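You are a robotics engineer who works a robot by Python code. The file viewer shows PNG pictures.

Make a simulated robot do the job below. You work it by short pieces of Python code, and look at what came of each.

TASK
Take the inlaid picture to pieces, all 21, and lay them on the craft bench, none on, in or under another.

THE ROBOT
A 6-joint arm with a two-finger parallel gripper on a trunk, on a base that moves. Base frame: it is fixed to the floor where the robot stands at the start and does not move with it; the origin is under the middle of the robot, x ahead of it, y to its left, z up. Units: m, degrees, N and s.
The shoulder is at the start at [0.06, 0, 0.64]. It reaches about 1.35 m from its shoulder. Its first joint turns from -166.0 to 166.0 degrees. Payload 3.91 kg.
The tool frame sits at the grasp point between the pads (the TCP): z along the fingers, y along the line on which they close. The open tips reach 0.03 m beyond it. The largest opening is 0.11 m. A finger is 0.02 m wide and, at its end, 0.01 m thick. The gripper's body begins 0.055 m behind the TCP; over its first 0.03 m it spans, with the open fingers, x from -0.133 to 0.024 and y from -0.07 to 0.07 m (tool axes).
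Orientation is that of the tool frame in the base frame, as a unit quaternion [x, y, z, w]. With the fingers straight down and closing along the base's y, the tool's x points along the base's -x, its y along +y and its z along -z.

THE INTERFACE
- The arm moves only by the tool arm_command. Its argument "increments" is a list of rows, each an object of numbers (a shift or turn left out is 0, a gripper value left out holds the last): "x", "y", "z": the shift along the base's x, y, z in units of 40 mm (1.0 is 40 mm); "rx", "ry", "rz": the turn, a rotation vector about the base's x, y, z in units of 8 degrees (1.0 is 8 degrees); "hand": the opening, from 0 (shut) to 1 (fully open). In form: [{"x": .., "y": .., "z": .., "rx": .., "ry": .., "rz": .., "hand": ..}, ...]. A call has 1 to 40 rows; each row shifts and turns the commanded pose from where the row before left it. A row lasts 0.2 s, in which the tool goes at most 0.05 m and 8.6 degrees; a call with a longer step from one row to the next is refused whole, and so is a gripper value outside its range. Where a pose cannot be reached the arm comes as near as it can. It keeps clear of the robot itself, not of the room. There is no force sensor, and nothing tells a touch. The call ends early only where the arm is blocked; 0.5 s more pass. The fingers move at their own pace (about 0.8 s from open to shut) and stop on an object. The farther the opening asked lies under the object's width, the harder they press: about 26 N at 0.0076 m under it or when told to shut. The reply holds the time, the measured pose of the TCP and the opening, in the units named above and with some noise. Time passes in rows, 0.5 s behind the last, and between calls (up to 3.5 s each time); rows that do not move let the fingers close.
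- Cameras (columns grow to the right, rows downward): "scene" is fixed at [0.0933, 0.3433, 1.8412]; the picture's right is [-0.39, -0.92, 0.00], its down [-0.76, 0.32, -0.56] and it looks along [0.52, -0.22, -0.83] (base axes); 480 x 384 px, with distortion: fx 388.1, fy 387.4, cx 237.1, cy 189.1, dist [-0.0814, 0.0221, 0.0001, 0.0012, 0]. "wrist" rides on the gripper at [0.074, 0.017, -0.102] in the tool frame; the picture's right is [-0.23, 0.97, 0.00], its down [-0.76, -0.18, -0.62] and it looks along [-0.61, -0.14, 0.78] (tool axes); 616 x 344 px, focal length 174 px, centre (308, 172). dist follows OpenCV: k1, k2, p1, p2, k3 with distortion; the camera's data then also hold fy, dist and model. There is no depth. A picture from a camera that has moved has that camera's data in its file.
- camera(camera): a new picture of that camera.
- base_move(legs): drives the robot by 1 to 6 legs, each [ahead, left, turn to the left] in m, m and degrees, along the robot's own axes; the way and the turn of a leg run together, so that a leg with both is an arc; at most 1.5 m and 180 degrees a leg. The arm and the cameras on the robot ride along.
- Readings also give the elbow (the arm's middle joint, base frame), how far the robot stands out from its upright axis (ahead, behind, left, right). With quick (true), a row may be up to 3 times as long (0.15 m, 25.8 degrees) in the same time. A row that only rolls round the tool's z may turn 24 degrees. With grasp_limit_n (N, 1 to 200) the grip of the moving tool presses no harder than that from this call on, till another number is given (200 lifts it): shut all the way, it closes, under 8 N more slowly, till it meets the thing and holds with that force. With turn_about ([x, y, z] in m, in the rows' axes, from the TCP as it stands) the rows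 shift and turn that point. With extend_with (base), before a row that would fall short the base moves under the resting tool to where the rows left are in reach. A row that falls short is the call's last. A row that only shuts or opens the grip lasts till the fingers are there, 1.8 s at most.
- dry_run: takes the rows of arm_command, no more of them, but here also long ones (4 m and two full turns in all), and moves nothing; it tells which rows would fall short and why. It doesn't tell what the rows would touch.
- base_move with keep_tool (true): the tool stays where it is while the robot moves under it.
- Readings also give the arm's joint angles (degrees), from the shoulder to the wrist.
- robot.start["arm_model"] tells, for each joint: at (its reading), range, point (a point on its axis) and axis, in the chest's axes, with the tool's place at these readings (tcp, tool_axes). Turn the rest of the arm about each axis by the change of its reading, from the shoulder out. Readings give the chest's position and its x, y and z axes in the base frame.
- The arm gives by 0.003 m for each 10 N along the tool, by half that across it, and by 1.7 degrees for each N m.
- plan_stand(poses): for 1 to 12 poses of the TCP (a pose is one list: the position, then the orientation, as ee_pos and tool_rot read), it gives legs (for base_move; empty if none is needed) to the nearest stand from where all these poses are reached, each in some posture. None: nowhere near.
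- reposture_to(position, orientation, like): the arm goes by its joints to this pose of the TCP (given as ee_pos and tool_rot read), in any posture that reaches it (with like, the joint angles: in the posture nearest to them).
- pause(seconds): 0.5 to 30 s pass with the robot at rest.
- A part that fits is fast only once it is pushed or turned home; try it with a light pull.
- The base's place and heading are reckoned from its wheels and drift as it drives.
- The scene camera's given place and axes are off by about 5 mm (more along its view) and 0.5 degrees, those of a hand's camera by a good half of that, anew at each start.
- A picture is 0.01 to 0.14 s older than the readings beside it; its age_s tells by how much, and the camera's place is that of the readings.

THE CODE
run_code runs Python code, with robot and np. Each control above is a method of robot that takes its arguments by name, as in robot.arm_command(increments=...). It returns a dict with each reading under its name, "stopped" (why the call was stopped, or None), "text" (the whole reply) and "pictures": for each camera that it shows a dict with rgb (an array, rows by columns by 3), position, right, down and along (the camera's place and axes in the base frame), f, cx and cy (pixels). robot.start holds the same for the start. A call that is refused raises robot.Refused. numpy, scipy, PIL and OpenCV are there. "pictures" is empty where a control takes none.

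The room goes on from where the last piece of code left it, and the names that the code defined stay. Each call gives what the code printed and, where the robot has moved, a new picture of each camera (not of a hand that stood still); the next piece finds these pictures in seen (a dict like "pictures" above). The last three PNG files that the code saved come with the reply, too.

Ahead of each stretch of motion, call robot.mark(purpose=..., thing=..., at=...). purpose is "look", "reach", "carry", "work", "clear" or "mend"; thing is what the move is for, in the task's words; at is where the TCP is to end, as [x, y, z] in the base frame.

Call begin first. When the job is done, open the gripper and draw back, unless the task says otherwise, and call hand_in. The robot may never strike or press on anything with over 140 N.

Request:
begin()

```text
The code runs in /workdir/runs/start0.
t: 0.0
ee_pos: [0.591, -0.2523, 1.1135]
tool_rot: [0.0, 1.0, -0.001, -0.001]
finger_gap: 0.1103
joint angles: [25.5, -0.4, 0.0, 86.0, 0.0, 94.3, -25.5]
elbow: [0.0992, -0.0176, 1.2331]
robot x, y, heading: [0.0031, 0.0005, 0.0]
stands out: [0.725, 0.305, 0.305, 0.323]
chest position: [0.0619, -0.0005, 0.6394]
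chest axes: [[1.0, 0.0, -0.0028], [0.0, 1.0, 0.0009], [0.0028, -0.0009, 1.0]]
at 0 s; pictures: scene, wrist
```

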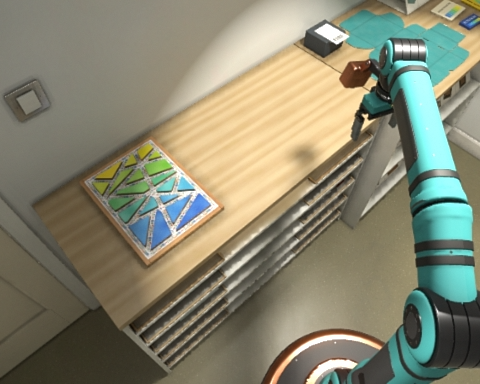

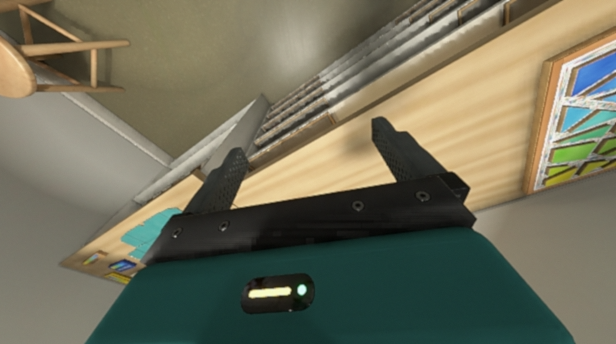

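```python
import cv2, json
from PIL import Image
s=robot.start
for k,v in s.items():
    if k!='pictures': print(k, v)
for c,p in s['pictures'].items():
    print(c,{k:(v if k!='rgb' else v.shape) for k,v in p.items()})
im=s['pictures']['scene']['rgb']
Image.fromarray(im).resize((1440,1152),Image.LANCZOS).save('scene_big.png')
Image.fromarray(im[125:275,70:235]).resize((1320,1200),Image.BICUBIC).save('scene_crop.png')
```

```text
stopped None
text t: 0.0
ee_pos: [0.591, -0.2523, 1.1135]
tool_rot: [0.0, 1.0, -0.001, -0.001]
finger_gap: 0.1103
joint angles: [25.5, -0.4, 0.0, 86.0, 0.0, 94.3, -25.5]
elbow: [0.0992, -0.0176, 1.2331]
robot x, y, heading: [0.0031, 0.0005, 0.0]
stands out: [0.725, 0.305, 0.305, 0.323]
chest position: [0.0619, -0.0005, 0.6394]
chest axes: [[1.0, 0.0, -0.0028], [0.0, 1.0, 0.0009], [0.0028, -0.0009, 1.0]]
t 0.0
ee_pos [0.591, -0.2523, 1.1135]
tool_rot [0.0, 1.0, -0.001, -0.001]
finger_gap 0.1103
joint angles [25.5, -0.4, 0.0, 86.0, 0.0, 94.3, -25.5]
elbow [0.0992, -0.0176, 1.2331]
robot x, y, heading [0.0031, 0.0005, 0.0]
stands out [0.725, 0.305, 0.305, 0.323]
chest position [0.0619, -0.0005, 0.6394]
chest axes [[1.0, 0.0, -0.0028], [0.0, 1.0, 0.0009], [0.0028, -0.0009, 1.0]]
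arm_model {'at': [25.52, -0.41, 0.0, 86.03, 0.04, 94.29, -25.52], 'range': [[-164.0, 164.0], [-84.0, 118.0], [0.0, 0.0], [2.0, 147.0], [-164.0, 164.0], [-115.0, 115.0], [-172.0, 172.0]], 'point': [[-0.0014, 0.0004, -0.1493], [-0.0018, 0.0006, 0.0007], [-0.0034, 0.0013, 0.1785], [0.0345, -0.017, 0.5939], [0.1887, -0.0907, 0.6539], [0.5234, -0.2505, 0.6834], [0.5237, -0.2505, 0.6134]], 'axis': [[0.0028, -0.0009, -1.0], [0.4308, 0.9024, 0.0004], [0.0, 0.0, 0.0], [0.4308, 0.9024, 0.0004], [0.8996, -0.4295, 0.0793], [0.4308, 0.9025, 0.0011], [0.0044, -0.0009, -1.0]], 'slides': [False, False, False, False, False, False, False], 'tcp': [0.5243, -0.2507, 0.4784], 'tool_axes': [[-1.0, 0.0, -0.0044], [0.0, 1.0, -0.0009], [0.0044, -0.0009, -1.0]]}
scene {'position': array([0.0933, 0.3433, 1.8412]), 'right': array([-0.387 , -0.9221,  0.    ]), 'down': array([-0.7615,  0.3196, -0.5638]), 'along': array([ 0.5199, -0.2182, -0.8259]), 'f': 388.1, 'cx': 237.1, 'cy': 189.1, 'fy': 387.4, 'dist': array([-0.0814,  0.0221,  0.0001,  0.0012,  0.    ]), 'model': 'radial', 'age_s': 0.073, 'rgb': (384, 480, 3)}
wrist {'position': array([ 0.5174, -0.2359,  1.2156]), 'right': array([0.2279, 0.9736, 0.0031]), 'down': array([ 0.7619, -0.1803,  0.6221]), 'along': array([ 0.6062, -0.1394, -0.7829]), 'f': 174.4, 'cx': 308.0, 'cy': 172.0, 'age_s': 0.022, 'rgb': (344, 616, 3)}
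at 0 s; pictures: scene_big.png, scene_crop.png
```

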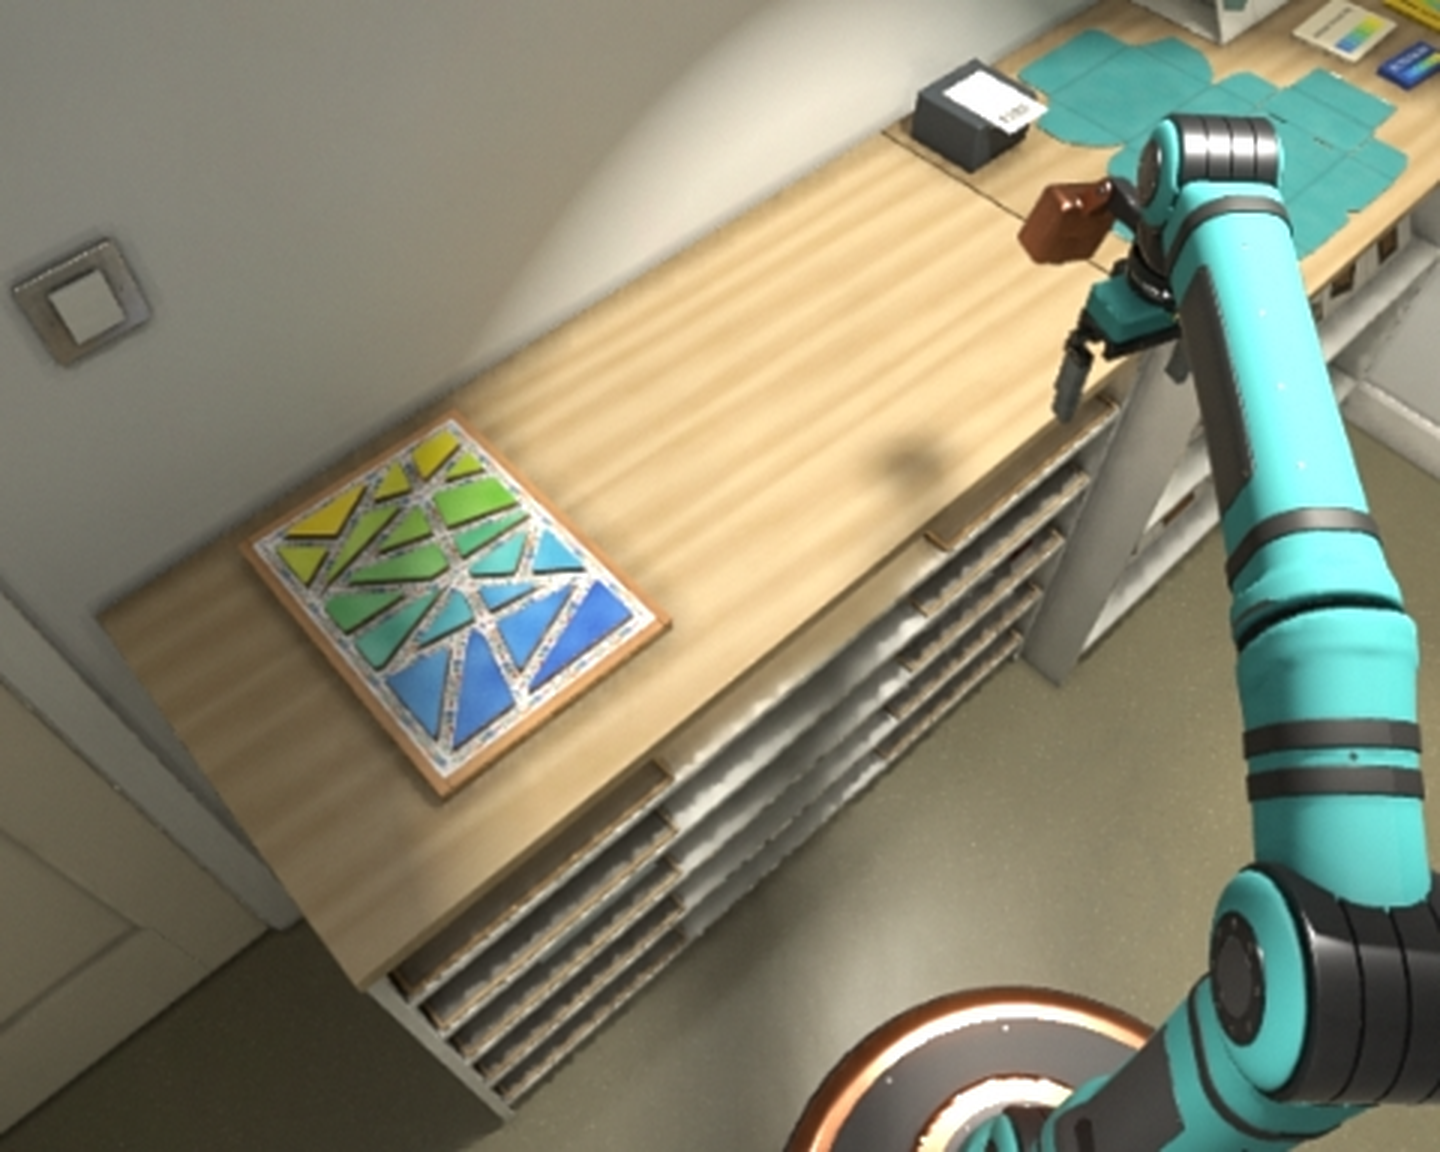

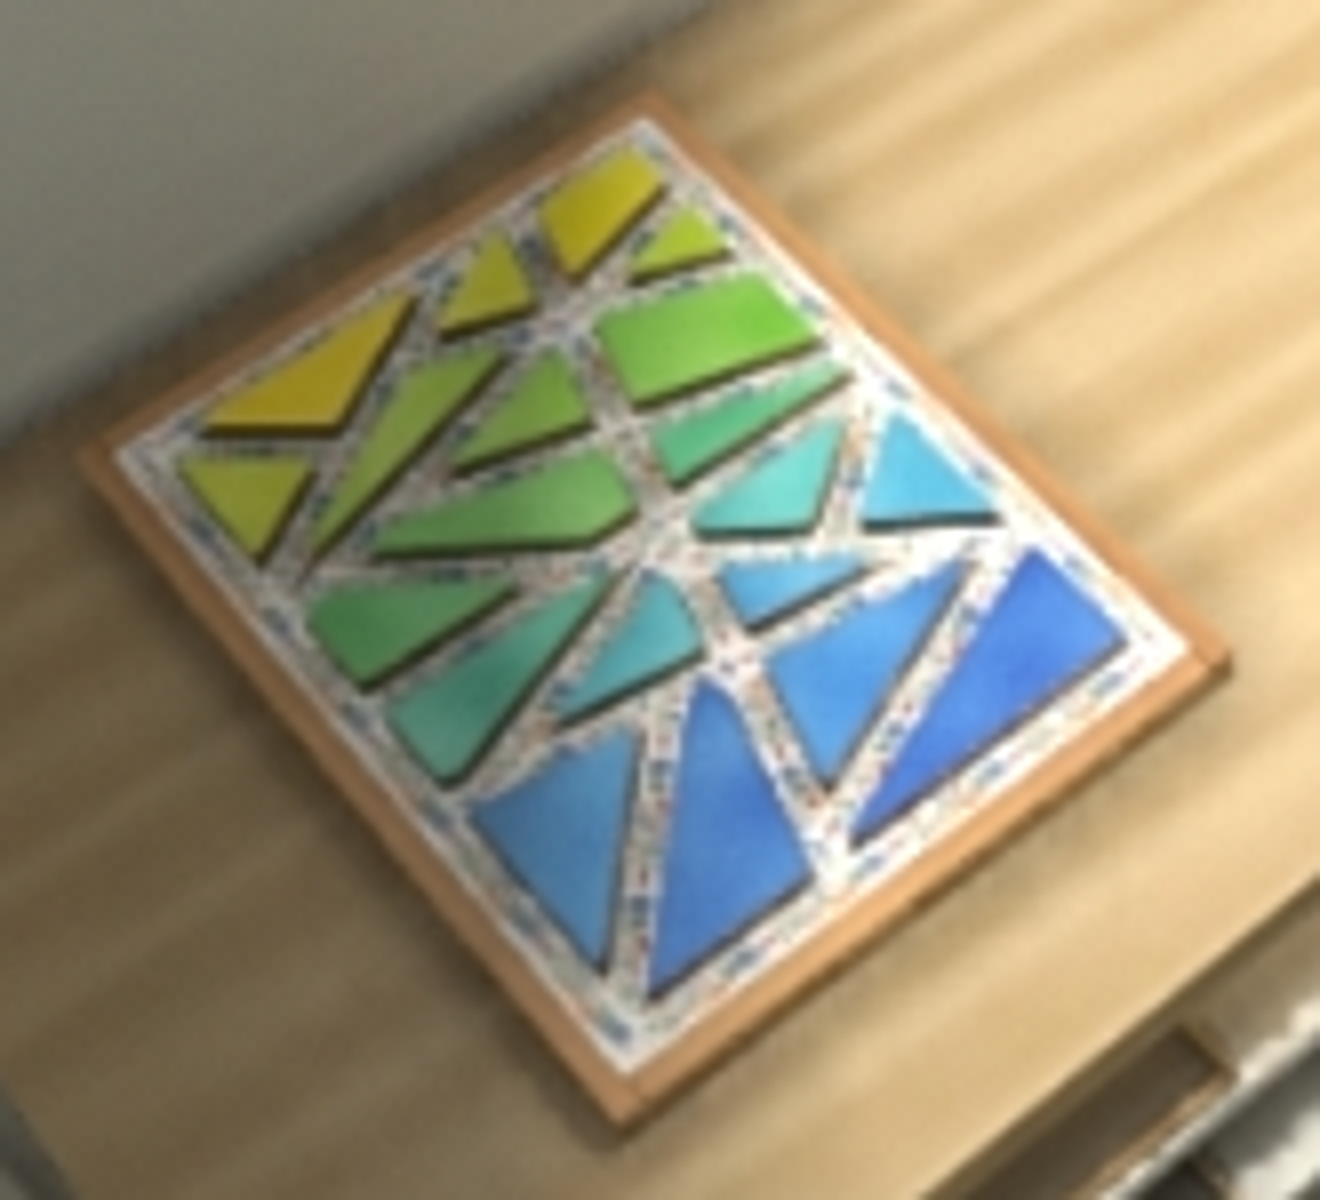

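```python
def avg(cam,n=8):
    ims=[];
    for i in range(n):
        r=robot.camera(camera=cam); p=r['pictures'][cam]; ims.append(p['rgb'].astype(np.float32))
    q=dict(p); q['rgb']=np.mean(ims,0); q['ims']=ims
    return q,r
S0,r=avg('scene',12)
W0,r=avg('wrist',8)
print(r['text'])
print({k:v for k,v in S0.items() if k not in('rgb','ims')})
print({k:v for k,v in W0.items() if k not in('rgb','ims')})
def save(a,name,sc=1,box=None,interp=cv2.INTER_CUBIC):
    if box: a=a[box[1]:box[3],box[0]:box[2]]
    a=cv2.resize(np.asarray(a,np.float32),None,fx=sc,fy=sc,interpolation=interp)
    Image.fromarray(np.clip(a,0,255).astype(np.uint8)).save(name)
save(S0['rgb'],'scene_crop.png',8,(70,125,235,275))
save(W0['rgb'],'w.png',8,(496,10,616,210))
```

```text
taken
{'position': array([0.0933, 0.3433, 1.8412]), 'right': array([-0.387 , -0.9221,  0.    ]), 'down': array([-0.7615,  0.3196, -0.5638]), 'along': array([ 0.5199, -0.2182, -0.8259]), 'f': 388.1, 'cx': 237.1, 'cy': 189.1, 'fy': 387.4, 'dist': array([-0.0814,  0.0221,  0.0001,  0.0012,  0.    ]), 'model': 'radial', 'age_s': 0.073}
{'position': array([ 0.5174, -0.2359,  1.2156]), 'right': array([0.2279, 0.9736, 0.0031]), 'down': array([ 0.7619, -0.1803,  0.6221]), 'along': array([ 0.6062, -0.1394, -0.7829]), 'f': 174.4, 'cx': 308.0, 'cy': 172.0, 'age_s': 0.022}
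at 0 s; pictures: scene_crop.png, w.png
```

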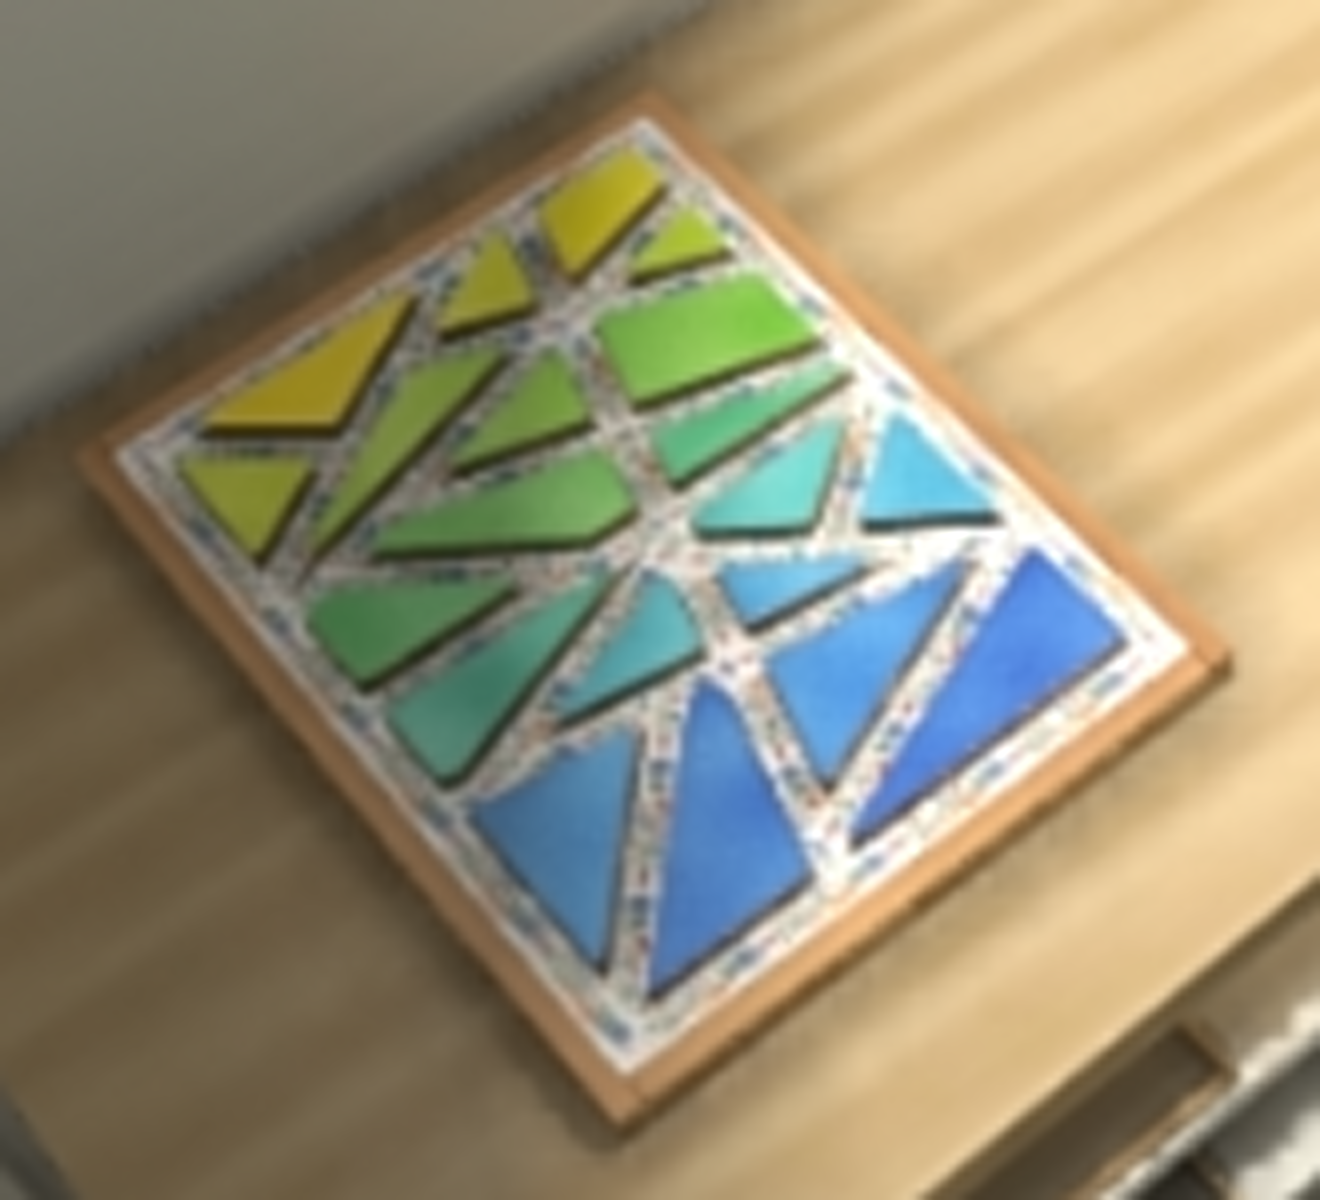

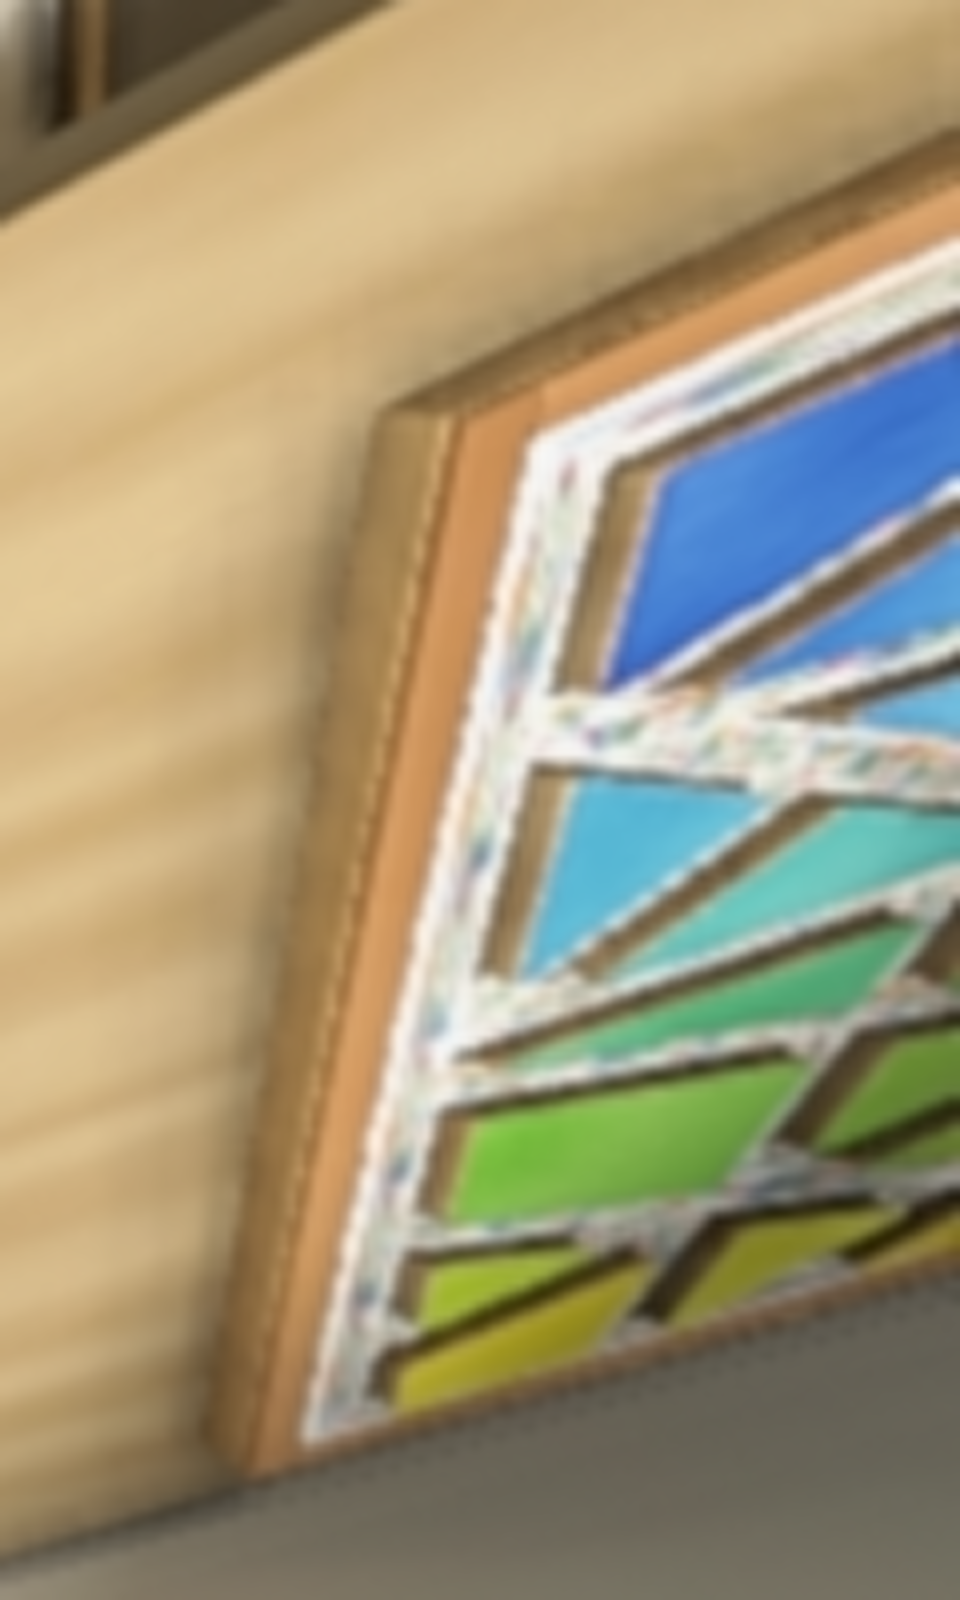

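```python
from scipy.spatial.transform import Rotation as Rot
def camR(c): 
    M=np.array([c['right'],c['down'],c['along']],float).T
    U,_,Vt=np.linalg.svd(M); return U@Vt
def Kd(c):
    return np.array([[c['f'],0,c['cx']],[0,c.get('fy',c['f']),c['cy']],[0,0,1.]]), np.array(c.get('dist',np.zeros(5)),float)
def ray(c,uv):
    K,d=Kd(c); uv=np.asarray(uv,float).reshape(-1,1,2)
    n=cv2.undistortPoints(uv,K,d).reshape(-1,2)
    v=np.c_[n,np.ones(len(n))]@camR(c).T
    return v/np.linalg.norm(v,axis=1)[:,None]
def proj(c,P):
    K,d=Kd(c); P=np.asarray(P,float).reshape(-1,3)
    q=(P-c['position'])@camR(c)
    z=np.where(q[:,2]>1e-3,q[:,2],np.nan)
    x=q[:,0]/z;y=q[:,1]/z;r2=x*x+y*y
    k=1+d[0]*r2+d[1]*r2*r2+d[4]*r2**3
    xd=x*k+2*d[2]*x*y+d[3]*(r2+2*x*x); yd=y*k+d[2]*(r2+2*y*y)+2*d[3]*x*y
    return np.c_[K[0,0]*xd+K[0,2],K[1,1]*yd+K[1,2]]
def onz(c,uv,z):
    v=ray(c,uv); t=(z-c['position'][2])/v[:,2]
    return c['position']+v*t[:,None]
def tri(obs):
    A=np.zeros((3,3));b=np.zeros(3)
    for c,uv in obs:
        v=ray(c,uv)[0];M=np.eye(3)-np.outer(v,v);A+=M;b+=M@c['position']
    P=np.linalg.solve(A,b)
    return P,[np.round(proj(c,P)[0]-uv,2) for c,uv in obs]
sc=lambda u,v:np.array([70+(u+.5)/8-.5,125+(v+.5)/8-.5])
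wc=lambda u,v:np.array([496+(u+.5)/8-.5,10+(v+.5)/8-.5])
for a,b in [((1188,652),(535,440)),((645,118),(305,1445)),((1125,635),(665,478)),((998,512),(575,778)),((818,328),(470,1120)),((1228,672),(385,410)),((1228,655),(452,415))]:
    print(tri([(S0,sc(*a)),(W0,wc(*b))]))
def ortho(c,z,x0,x1,y0,y1,res=0.0005,img=None):
    # image: up=+x, left=+y
    xs=np.arange(x1,x0,-res); ys=np.arange(y1,y0,-res)
    X,Y=np.meshgrid(xs,ys,indexing='ij')
    uv=proj(c,np.c_[X.ravel(),Y.ravel(),np.full(X.size,z)]).astype(np.float32)
    uv=np.nan_to_num(uv,nan=-10).reshape(X.shape+(2,))
    return cv2.remap(np.asarray(c['rgb'] if img is None else img,np.float32),uv[...,0],uv[...,1],cv2.INTER_CUBIC)
```

```text
(array([0.65634409, 0.1643919 , 0.88444392]), [array([0.74, 1.5 ]), array([0.4 , 2.98])])
(array([0.98104307, 0.27907532, 0.88517321]), [array([0.23, 1.83]), array([0.16, 2.25])])
(array([0.66678633, 0.18441197, 0.89294702]), [array([0.7 , 1.51]), array([0.36, 2.99])])
(array([0.73538762, 0.20919621, 0.8918001 ]), [array([0.61, 1.71]), array([0.34, 2.89])])
(array([0.84149373, 0.24596675, 0.89133437]), [array([0.59, 2.42]), array([0.39, 3.47])])
(array([0.65088112, 0.15063847, 0.86764832]), [array([1.02, 1.92]), array([0.59, 3.77])])
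(array([0.65030475, 0.15056507, 0.88042554]), [array([0.99, 1.91]), array([0.57, 3.84])])
at 0 s; pictures: none, as the robot has not moved
```

```python
def grid(img,x0,x1,y0,y1,res,step=0.1):
    img=np.ascontiguousarray(np.clip(img,0,255).astype(np.uint8))
    for x in np.arange(np.ceil(x0/step)*step,x1,step):
        r=int(round((x1-x)/res)); cv2.line(img,(0,r),(12,r),(255,0,0),1); cv2.putText(img,f'{x:.2f}',(14,r+4),0,0.45,(255,0,0),1)
        for y in np.arange(np.ceil(y0/step)*step,y1,step):
            cv2.drawMarker(img,(int(round((y1-y)/res)),r),(255,0,0),cv2.MARKER_CROSS,6,1)
    for y in np.arange(np.ceil(y0/step)*step,y1,step):
        q=int(round((y1-y)/res)); cv2.line(img,(q,0),(q,12),(255,0,0),1); cv2.putText(img,f'{y:.2f}',(q-16,26),0,0.45,(255,0,0),1)
    return img
o=ortho(S0,0.868,0.3,1.3,-1.0,0.8,0.00125)
save(grid(o,0.3,1.3,-1.0,0.8,0.00125),'o1.png')
o=ortho(S0,0.892,0.5,1.05,0.1,0.6,0.0005)
save(grid(o,0.5,1.05,0.1,0.6,0.0005,0.05),'o2.png')
```

```text
at 0 s; pictures: o1.png, o2.png
```

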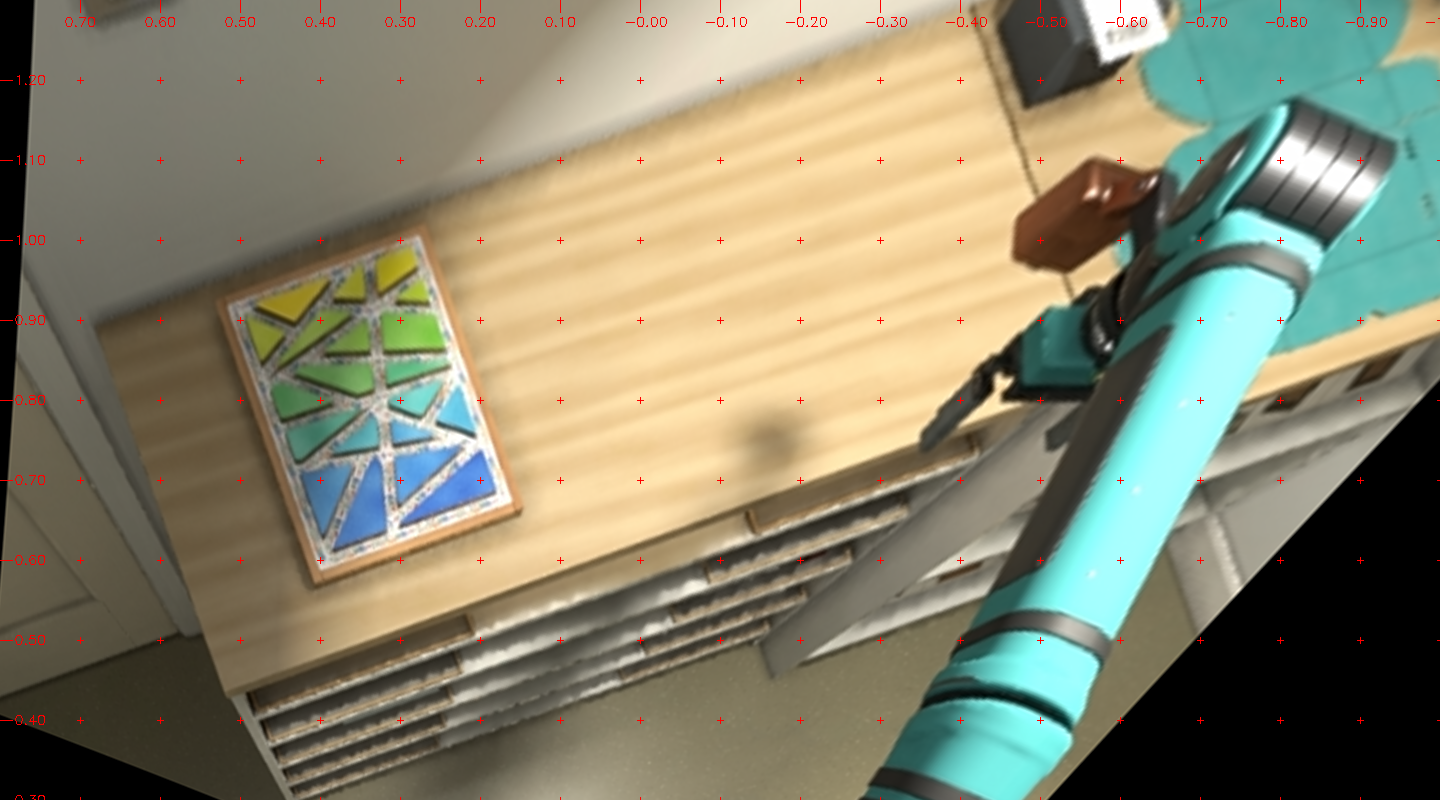

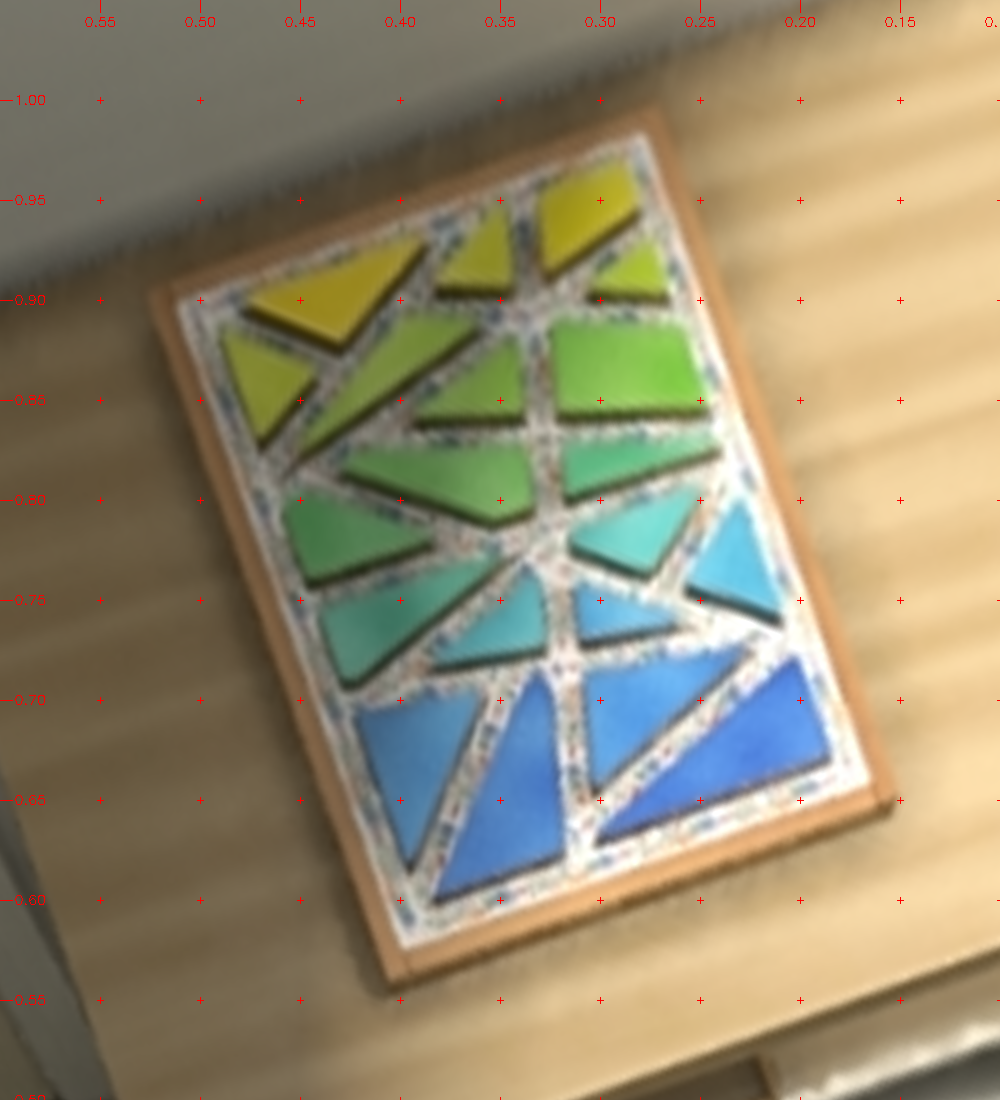

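```python
st=robot.start
def Rq(q): return Rot.from_quat(q).as_matrix()
p=np.array(st['ee_pos']);R=Rq(st['tool_rot'])
img=cv2.resize(S0['rgb'][20:170,320:440],None,fx=8,fy=8,interpolation=cv2.INTER_CUBIC)
img=np.ascontiguousarray(np.clip(img,0,255).astype(np.uint8))
def mk(P,t,col=(255,0,0)):
    uv=(proj(S0,p+R@np.array(P))[0]-[320,20]+.5)*8-.5
    cv2.drawMarker(img,tuple(int(x) for x in uv),col,cv2.MARKER_CROSS,12,2); cv2.putText(img,t,(int(uv[0])+6,int(uv[1])),0,0.5,col,1)
mk([0,0,0],'tcp');mk([0,0.06,0.03],'tip+');mk([0,-0.06,0.03],'tip-');mk([0.074,0.017,-0.102],'cam')
for x in(-0.133,0.024):
    for y in (-0.07,0.07):
        mk([x,y,-0.055],f'{x},{y}',(0,0,255))
mk([-0.133,0,-0.085],'b',(255,255,0));mk([0,0,-0.205],'wr',(255,255,0))
Image.fromarray(img).save('hand.png')
save(W0['rgb'],'w.png',2.5)
```

```text
at 0 s; pictures: hand.png, w.png
```

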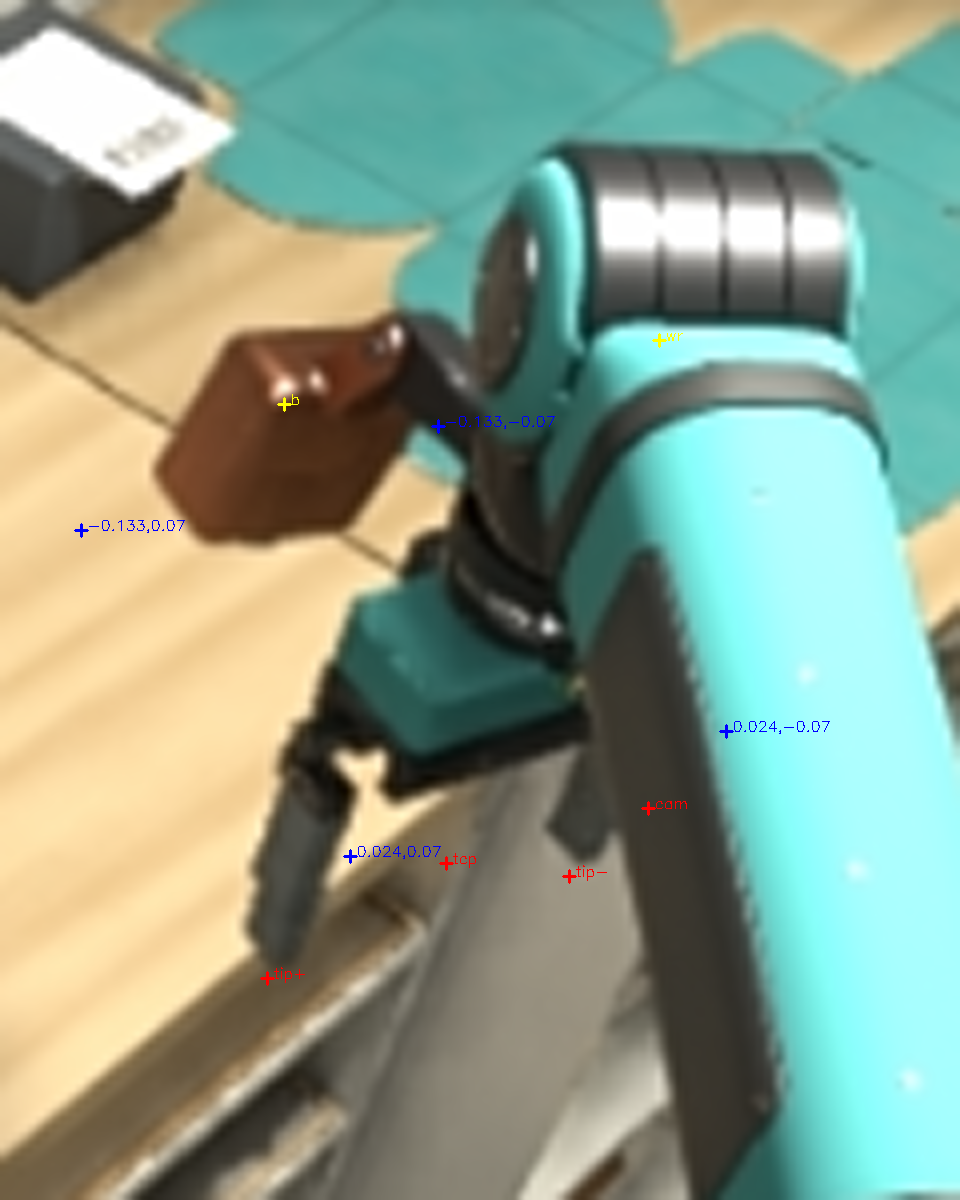

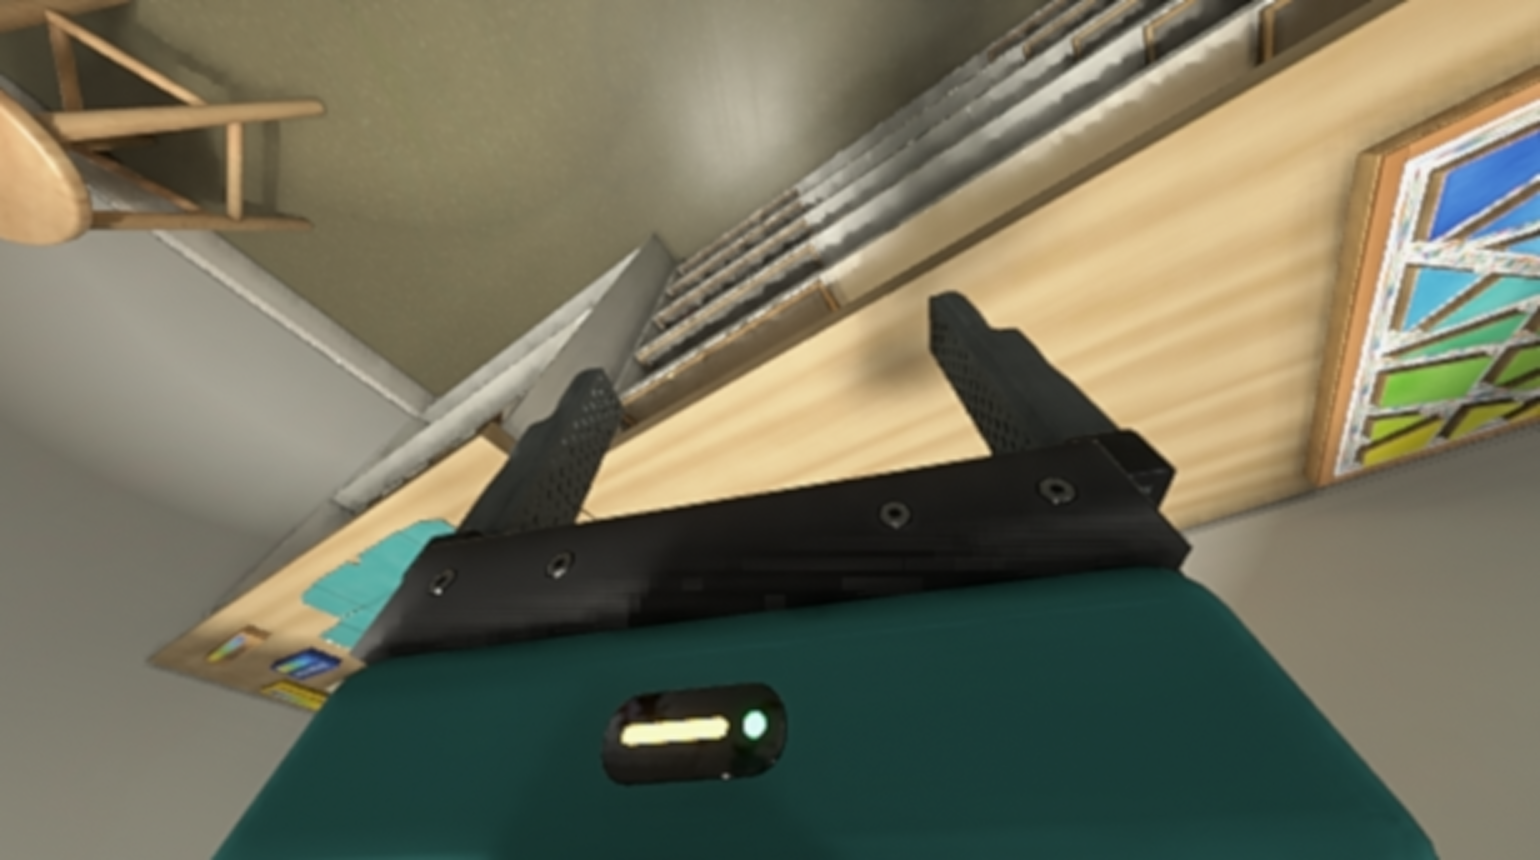

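```python
R0=Rot.from_quat([0,1,0,0])
def Ryaw(psi): return Rot.from_euler('z',psi,degrees=True)*R0
def yaw_of(q):
    M=(Rot.from_quat(q)*R0.inv()).as_matrix(); return np.degrees(np.arctan2(M[1,0],M[0,0]))
CMD={'p':np.array([0.591,-0.2523,1.1135]),'psi':0.0,'hand':1.0}
LOG=[];VIEWS=[]
def rows_from(path):
    # path: list of (p,psi,hand) absolute
    rows=[];p=CMD['p'].copy();psi=CMD['psi']
    for q,s,h in path:
        d=(np.array(q)-p)/0.04
        rows.append({'x':float(d[0]),'y':float(d[1]),'z':float(d[2]),'rz':float((s-psi)/8),'hand':float(np.clip(h,0,1))})
        p=np.array(q,float);psi=s
    return rows
def run(path,**kw):
    rows=rows_from(path)
    r=robot.arm_command(increments=rows,**kw)
    CMD['p']=np.array(path[-1][0],float);CMD['psi']=path[-1][1];CMD['hand']=path[-1][2]
    e=np.array(r['ee_pos'])-CMD['p']
    LOG.append((dict(CMD),{k:v for k,v in r.items() if k not in('pictures','text')}))
    print(f"t={r['t']} pos={r['ee_pos']} err_mm={np.round(e*1000,1)} yaw={yaw_of(r['tool_rot']):.1f}/{CMD['psi']:.1f} gap={r['finger_gap']} stopped={r['stopped']}")
    global LAST; LAST=r
    return r
def line(p,psi,hand,vmax=0.045,wmax=8.0,n=None):
    p0=CMD['p'];s0=CMD['psi'];h0=CMD['hand'];p=np.array(p,float)
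    if n is None: n=int(np.ceil(max(np.linalg.norm(p-p0)/vmax,abs(psi-s0)/wmax,1)*1.3))
    t=np.arange(1,n+1)/n
    # trapezoid profile
    a=0.23;v=1/(1-a)
    s=np.where(t<a,v*t*t/(2*a),np.where(t>1-a,1-v*(1-t)**2/(2*a),v*(t-a/2)))
    return [(p0+(p-p0)*u,s0+(psi-s0)*u,hand) for u in s]
def look(tag,n=6):
    q,_=avg('wrist',n); q['tag']=tag; q['ee']=np.array(LAST['ee_pos']);q['q']=np.array(LAST['tool_rot']);q['gap']=LAST['finger_gap'];q['cmd']=dict(CMD)
    del q['ims']; VIEWS.append(q); return q
W0['tag']='start';W0['ee']=np.array(st['ee_pos']);W0['q']=np.array(st['tool_rot']);W0['gap']=0.11;W0['cmd']=dict(CMD);VIEWS.append(W0)
path=line([0.67,0.12,1.11],14,1.0)
print(robot.dry_run(increments=rows_from(path))['text'])
robot.mark(purpose='reach',thing='first piece of the inlaid picture',at=[0.67,0.12,1.11])
r=run(path)
print(r['text'])
v=look('a'); save(v['rgb'],'w.png',2.5)
```

```text
every row is in reach
t=3.4 pos=[0.6686, 0.1216, 1.1109] err_mm=[-1.4  1.6  0.9] yaw=14.0/14.0 gap=0.1103 stopped=None
t: 3.4
ee_pos: [0.6686, 0.1216, 1.1109]
tool_rot: [-0.122, 0.993, 0.002, 0.001]
finger_gap: 0.1103
joint angles: [-11.3, 2.7, 0.0, 83.0, 0.1, 94.1, -2.7]
elbow: [0.1333, 0.0177, 1.231]
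joints allow a turn about the tool's z of: [170.0, -170.0]
robot x, y, heading: [0.0031, 0.0005, 0.0]
stands out: [0.803, 0.305, 0.305, 0.305]
chest position: [0.0609, 0.0008, 0.6395]
chest axes: [[1.0, 0.0001, -0.0031], [-0.0001, 1.0, -0.0004], [0.0031, 0.0004, 1.0]]
at 3 s; pictures: scene, wrist, w.png
```

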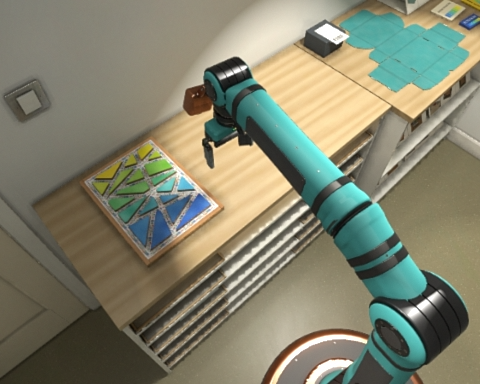

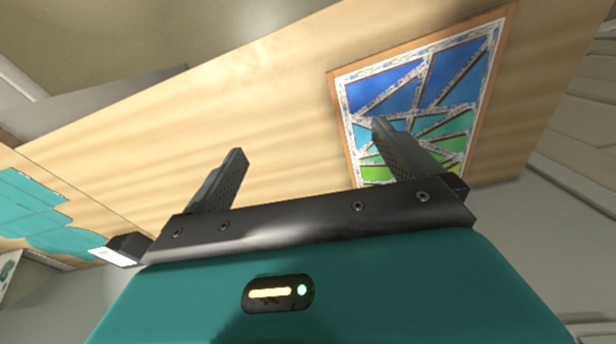

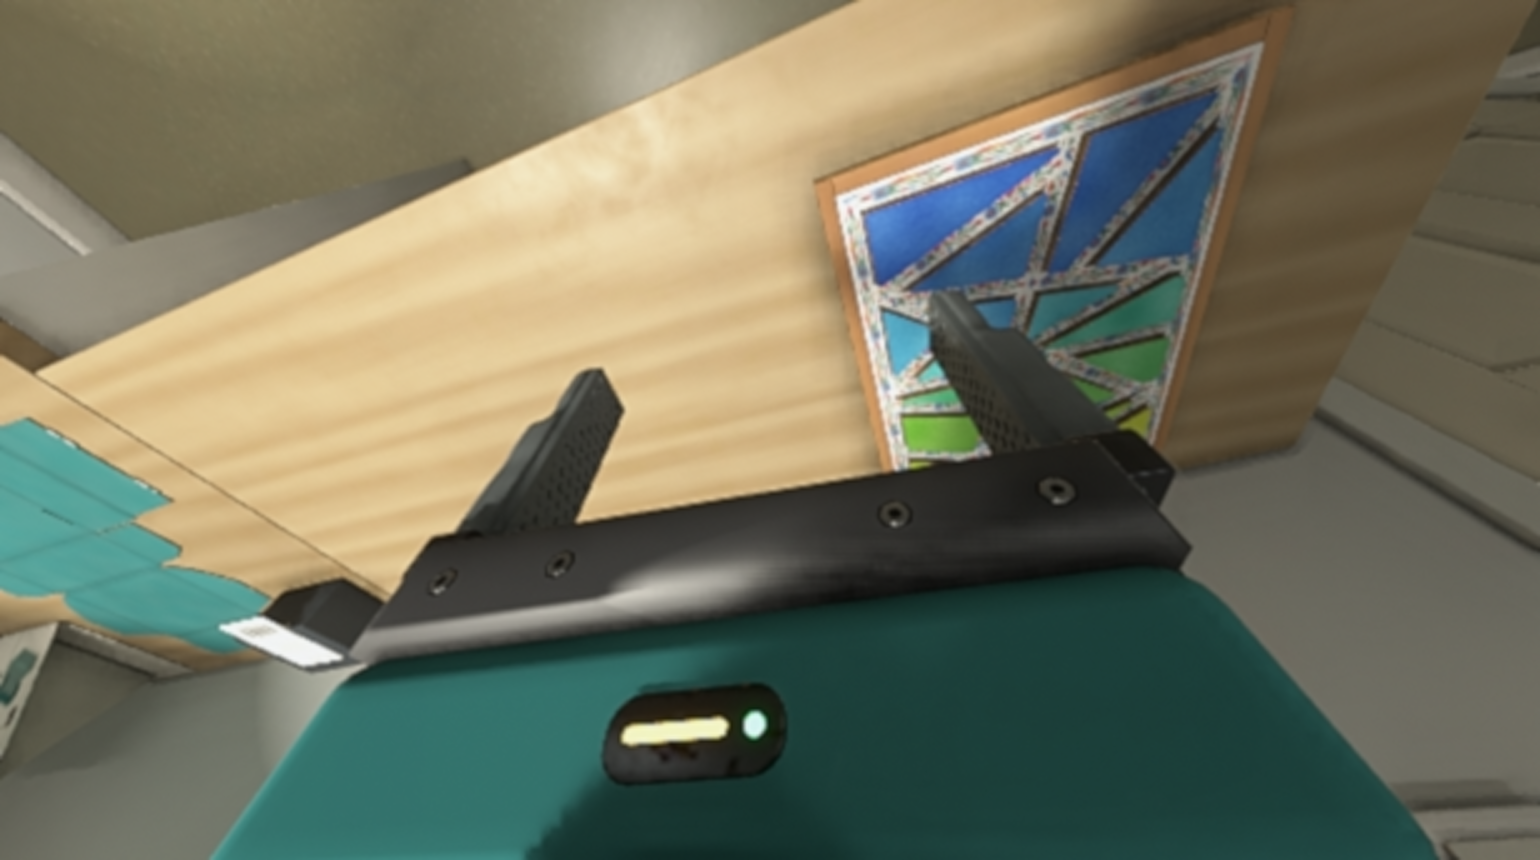

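```python
path=line([0.705,0.29,1.07],19,1.0)
robot.mark(purpose='reach',thing='first piece of the inlaid picture',at=[0.705,0.29,1.07])
r=run(path)
v=look('b',10); save(v['rgb'],'w.png',5,(170,0,470,210))
o=ortho(v,0.89,0.55,1.05,0.1,0.6,0.0004)
save(grid(o,0.55,1.05,0.1,0.6,0.0004,0.05),'o2.png')
```

```text
t=5.0 pos=[0.7027, 0.2915, 1.0718] err_mm=[-2.3  1.5  1.8] yaw=18.8/19.0 gap=0.1103 stopped=None
at 5 s; pictures: scene, wrist, w.png, o2.png
```

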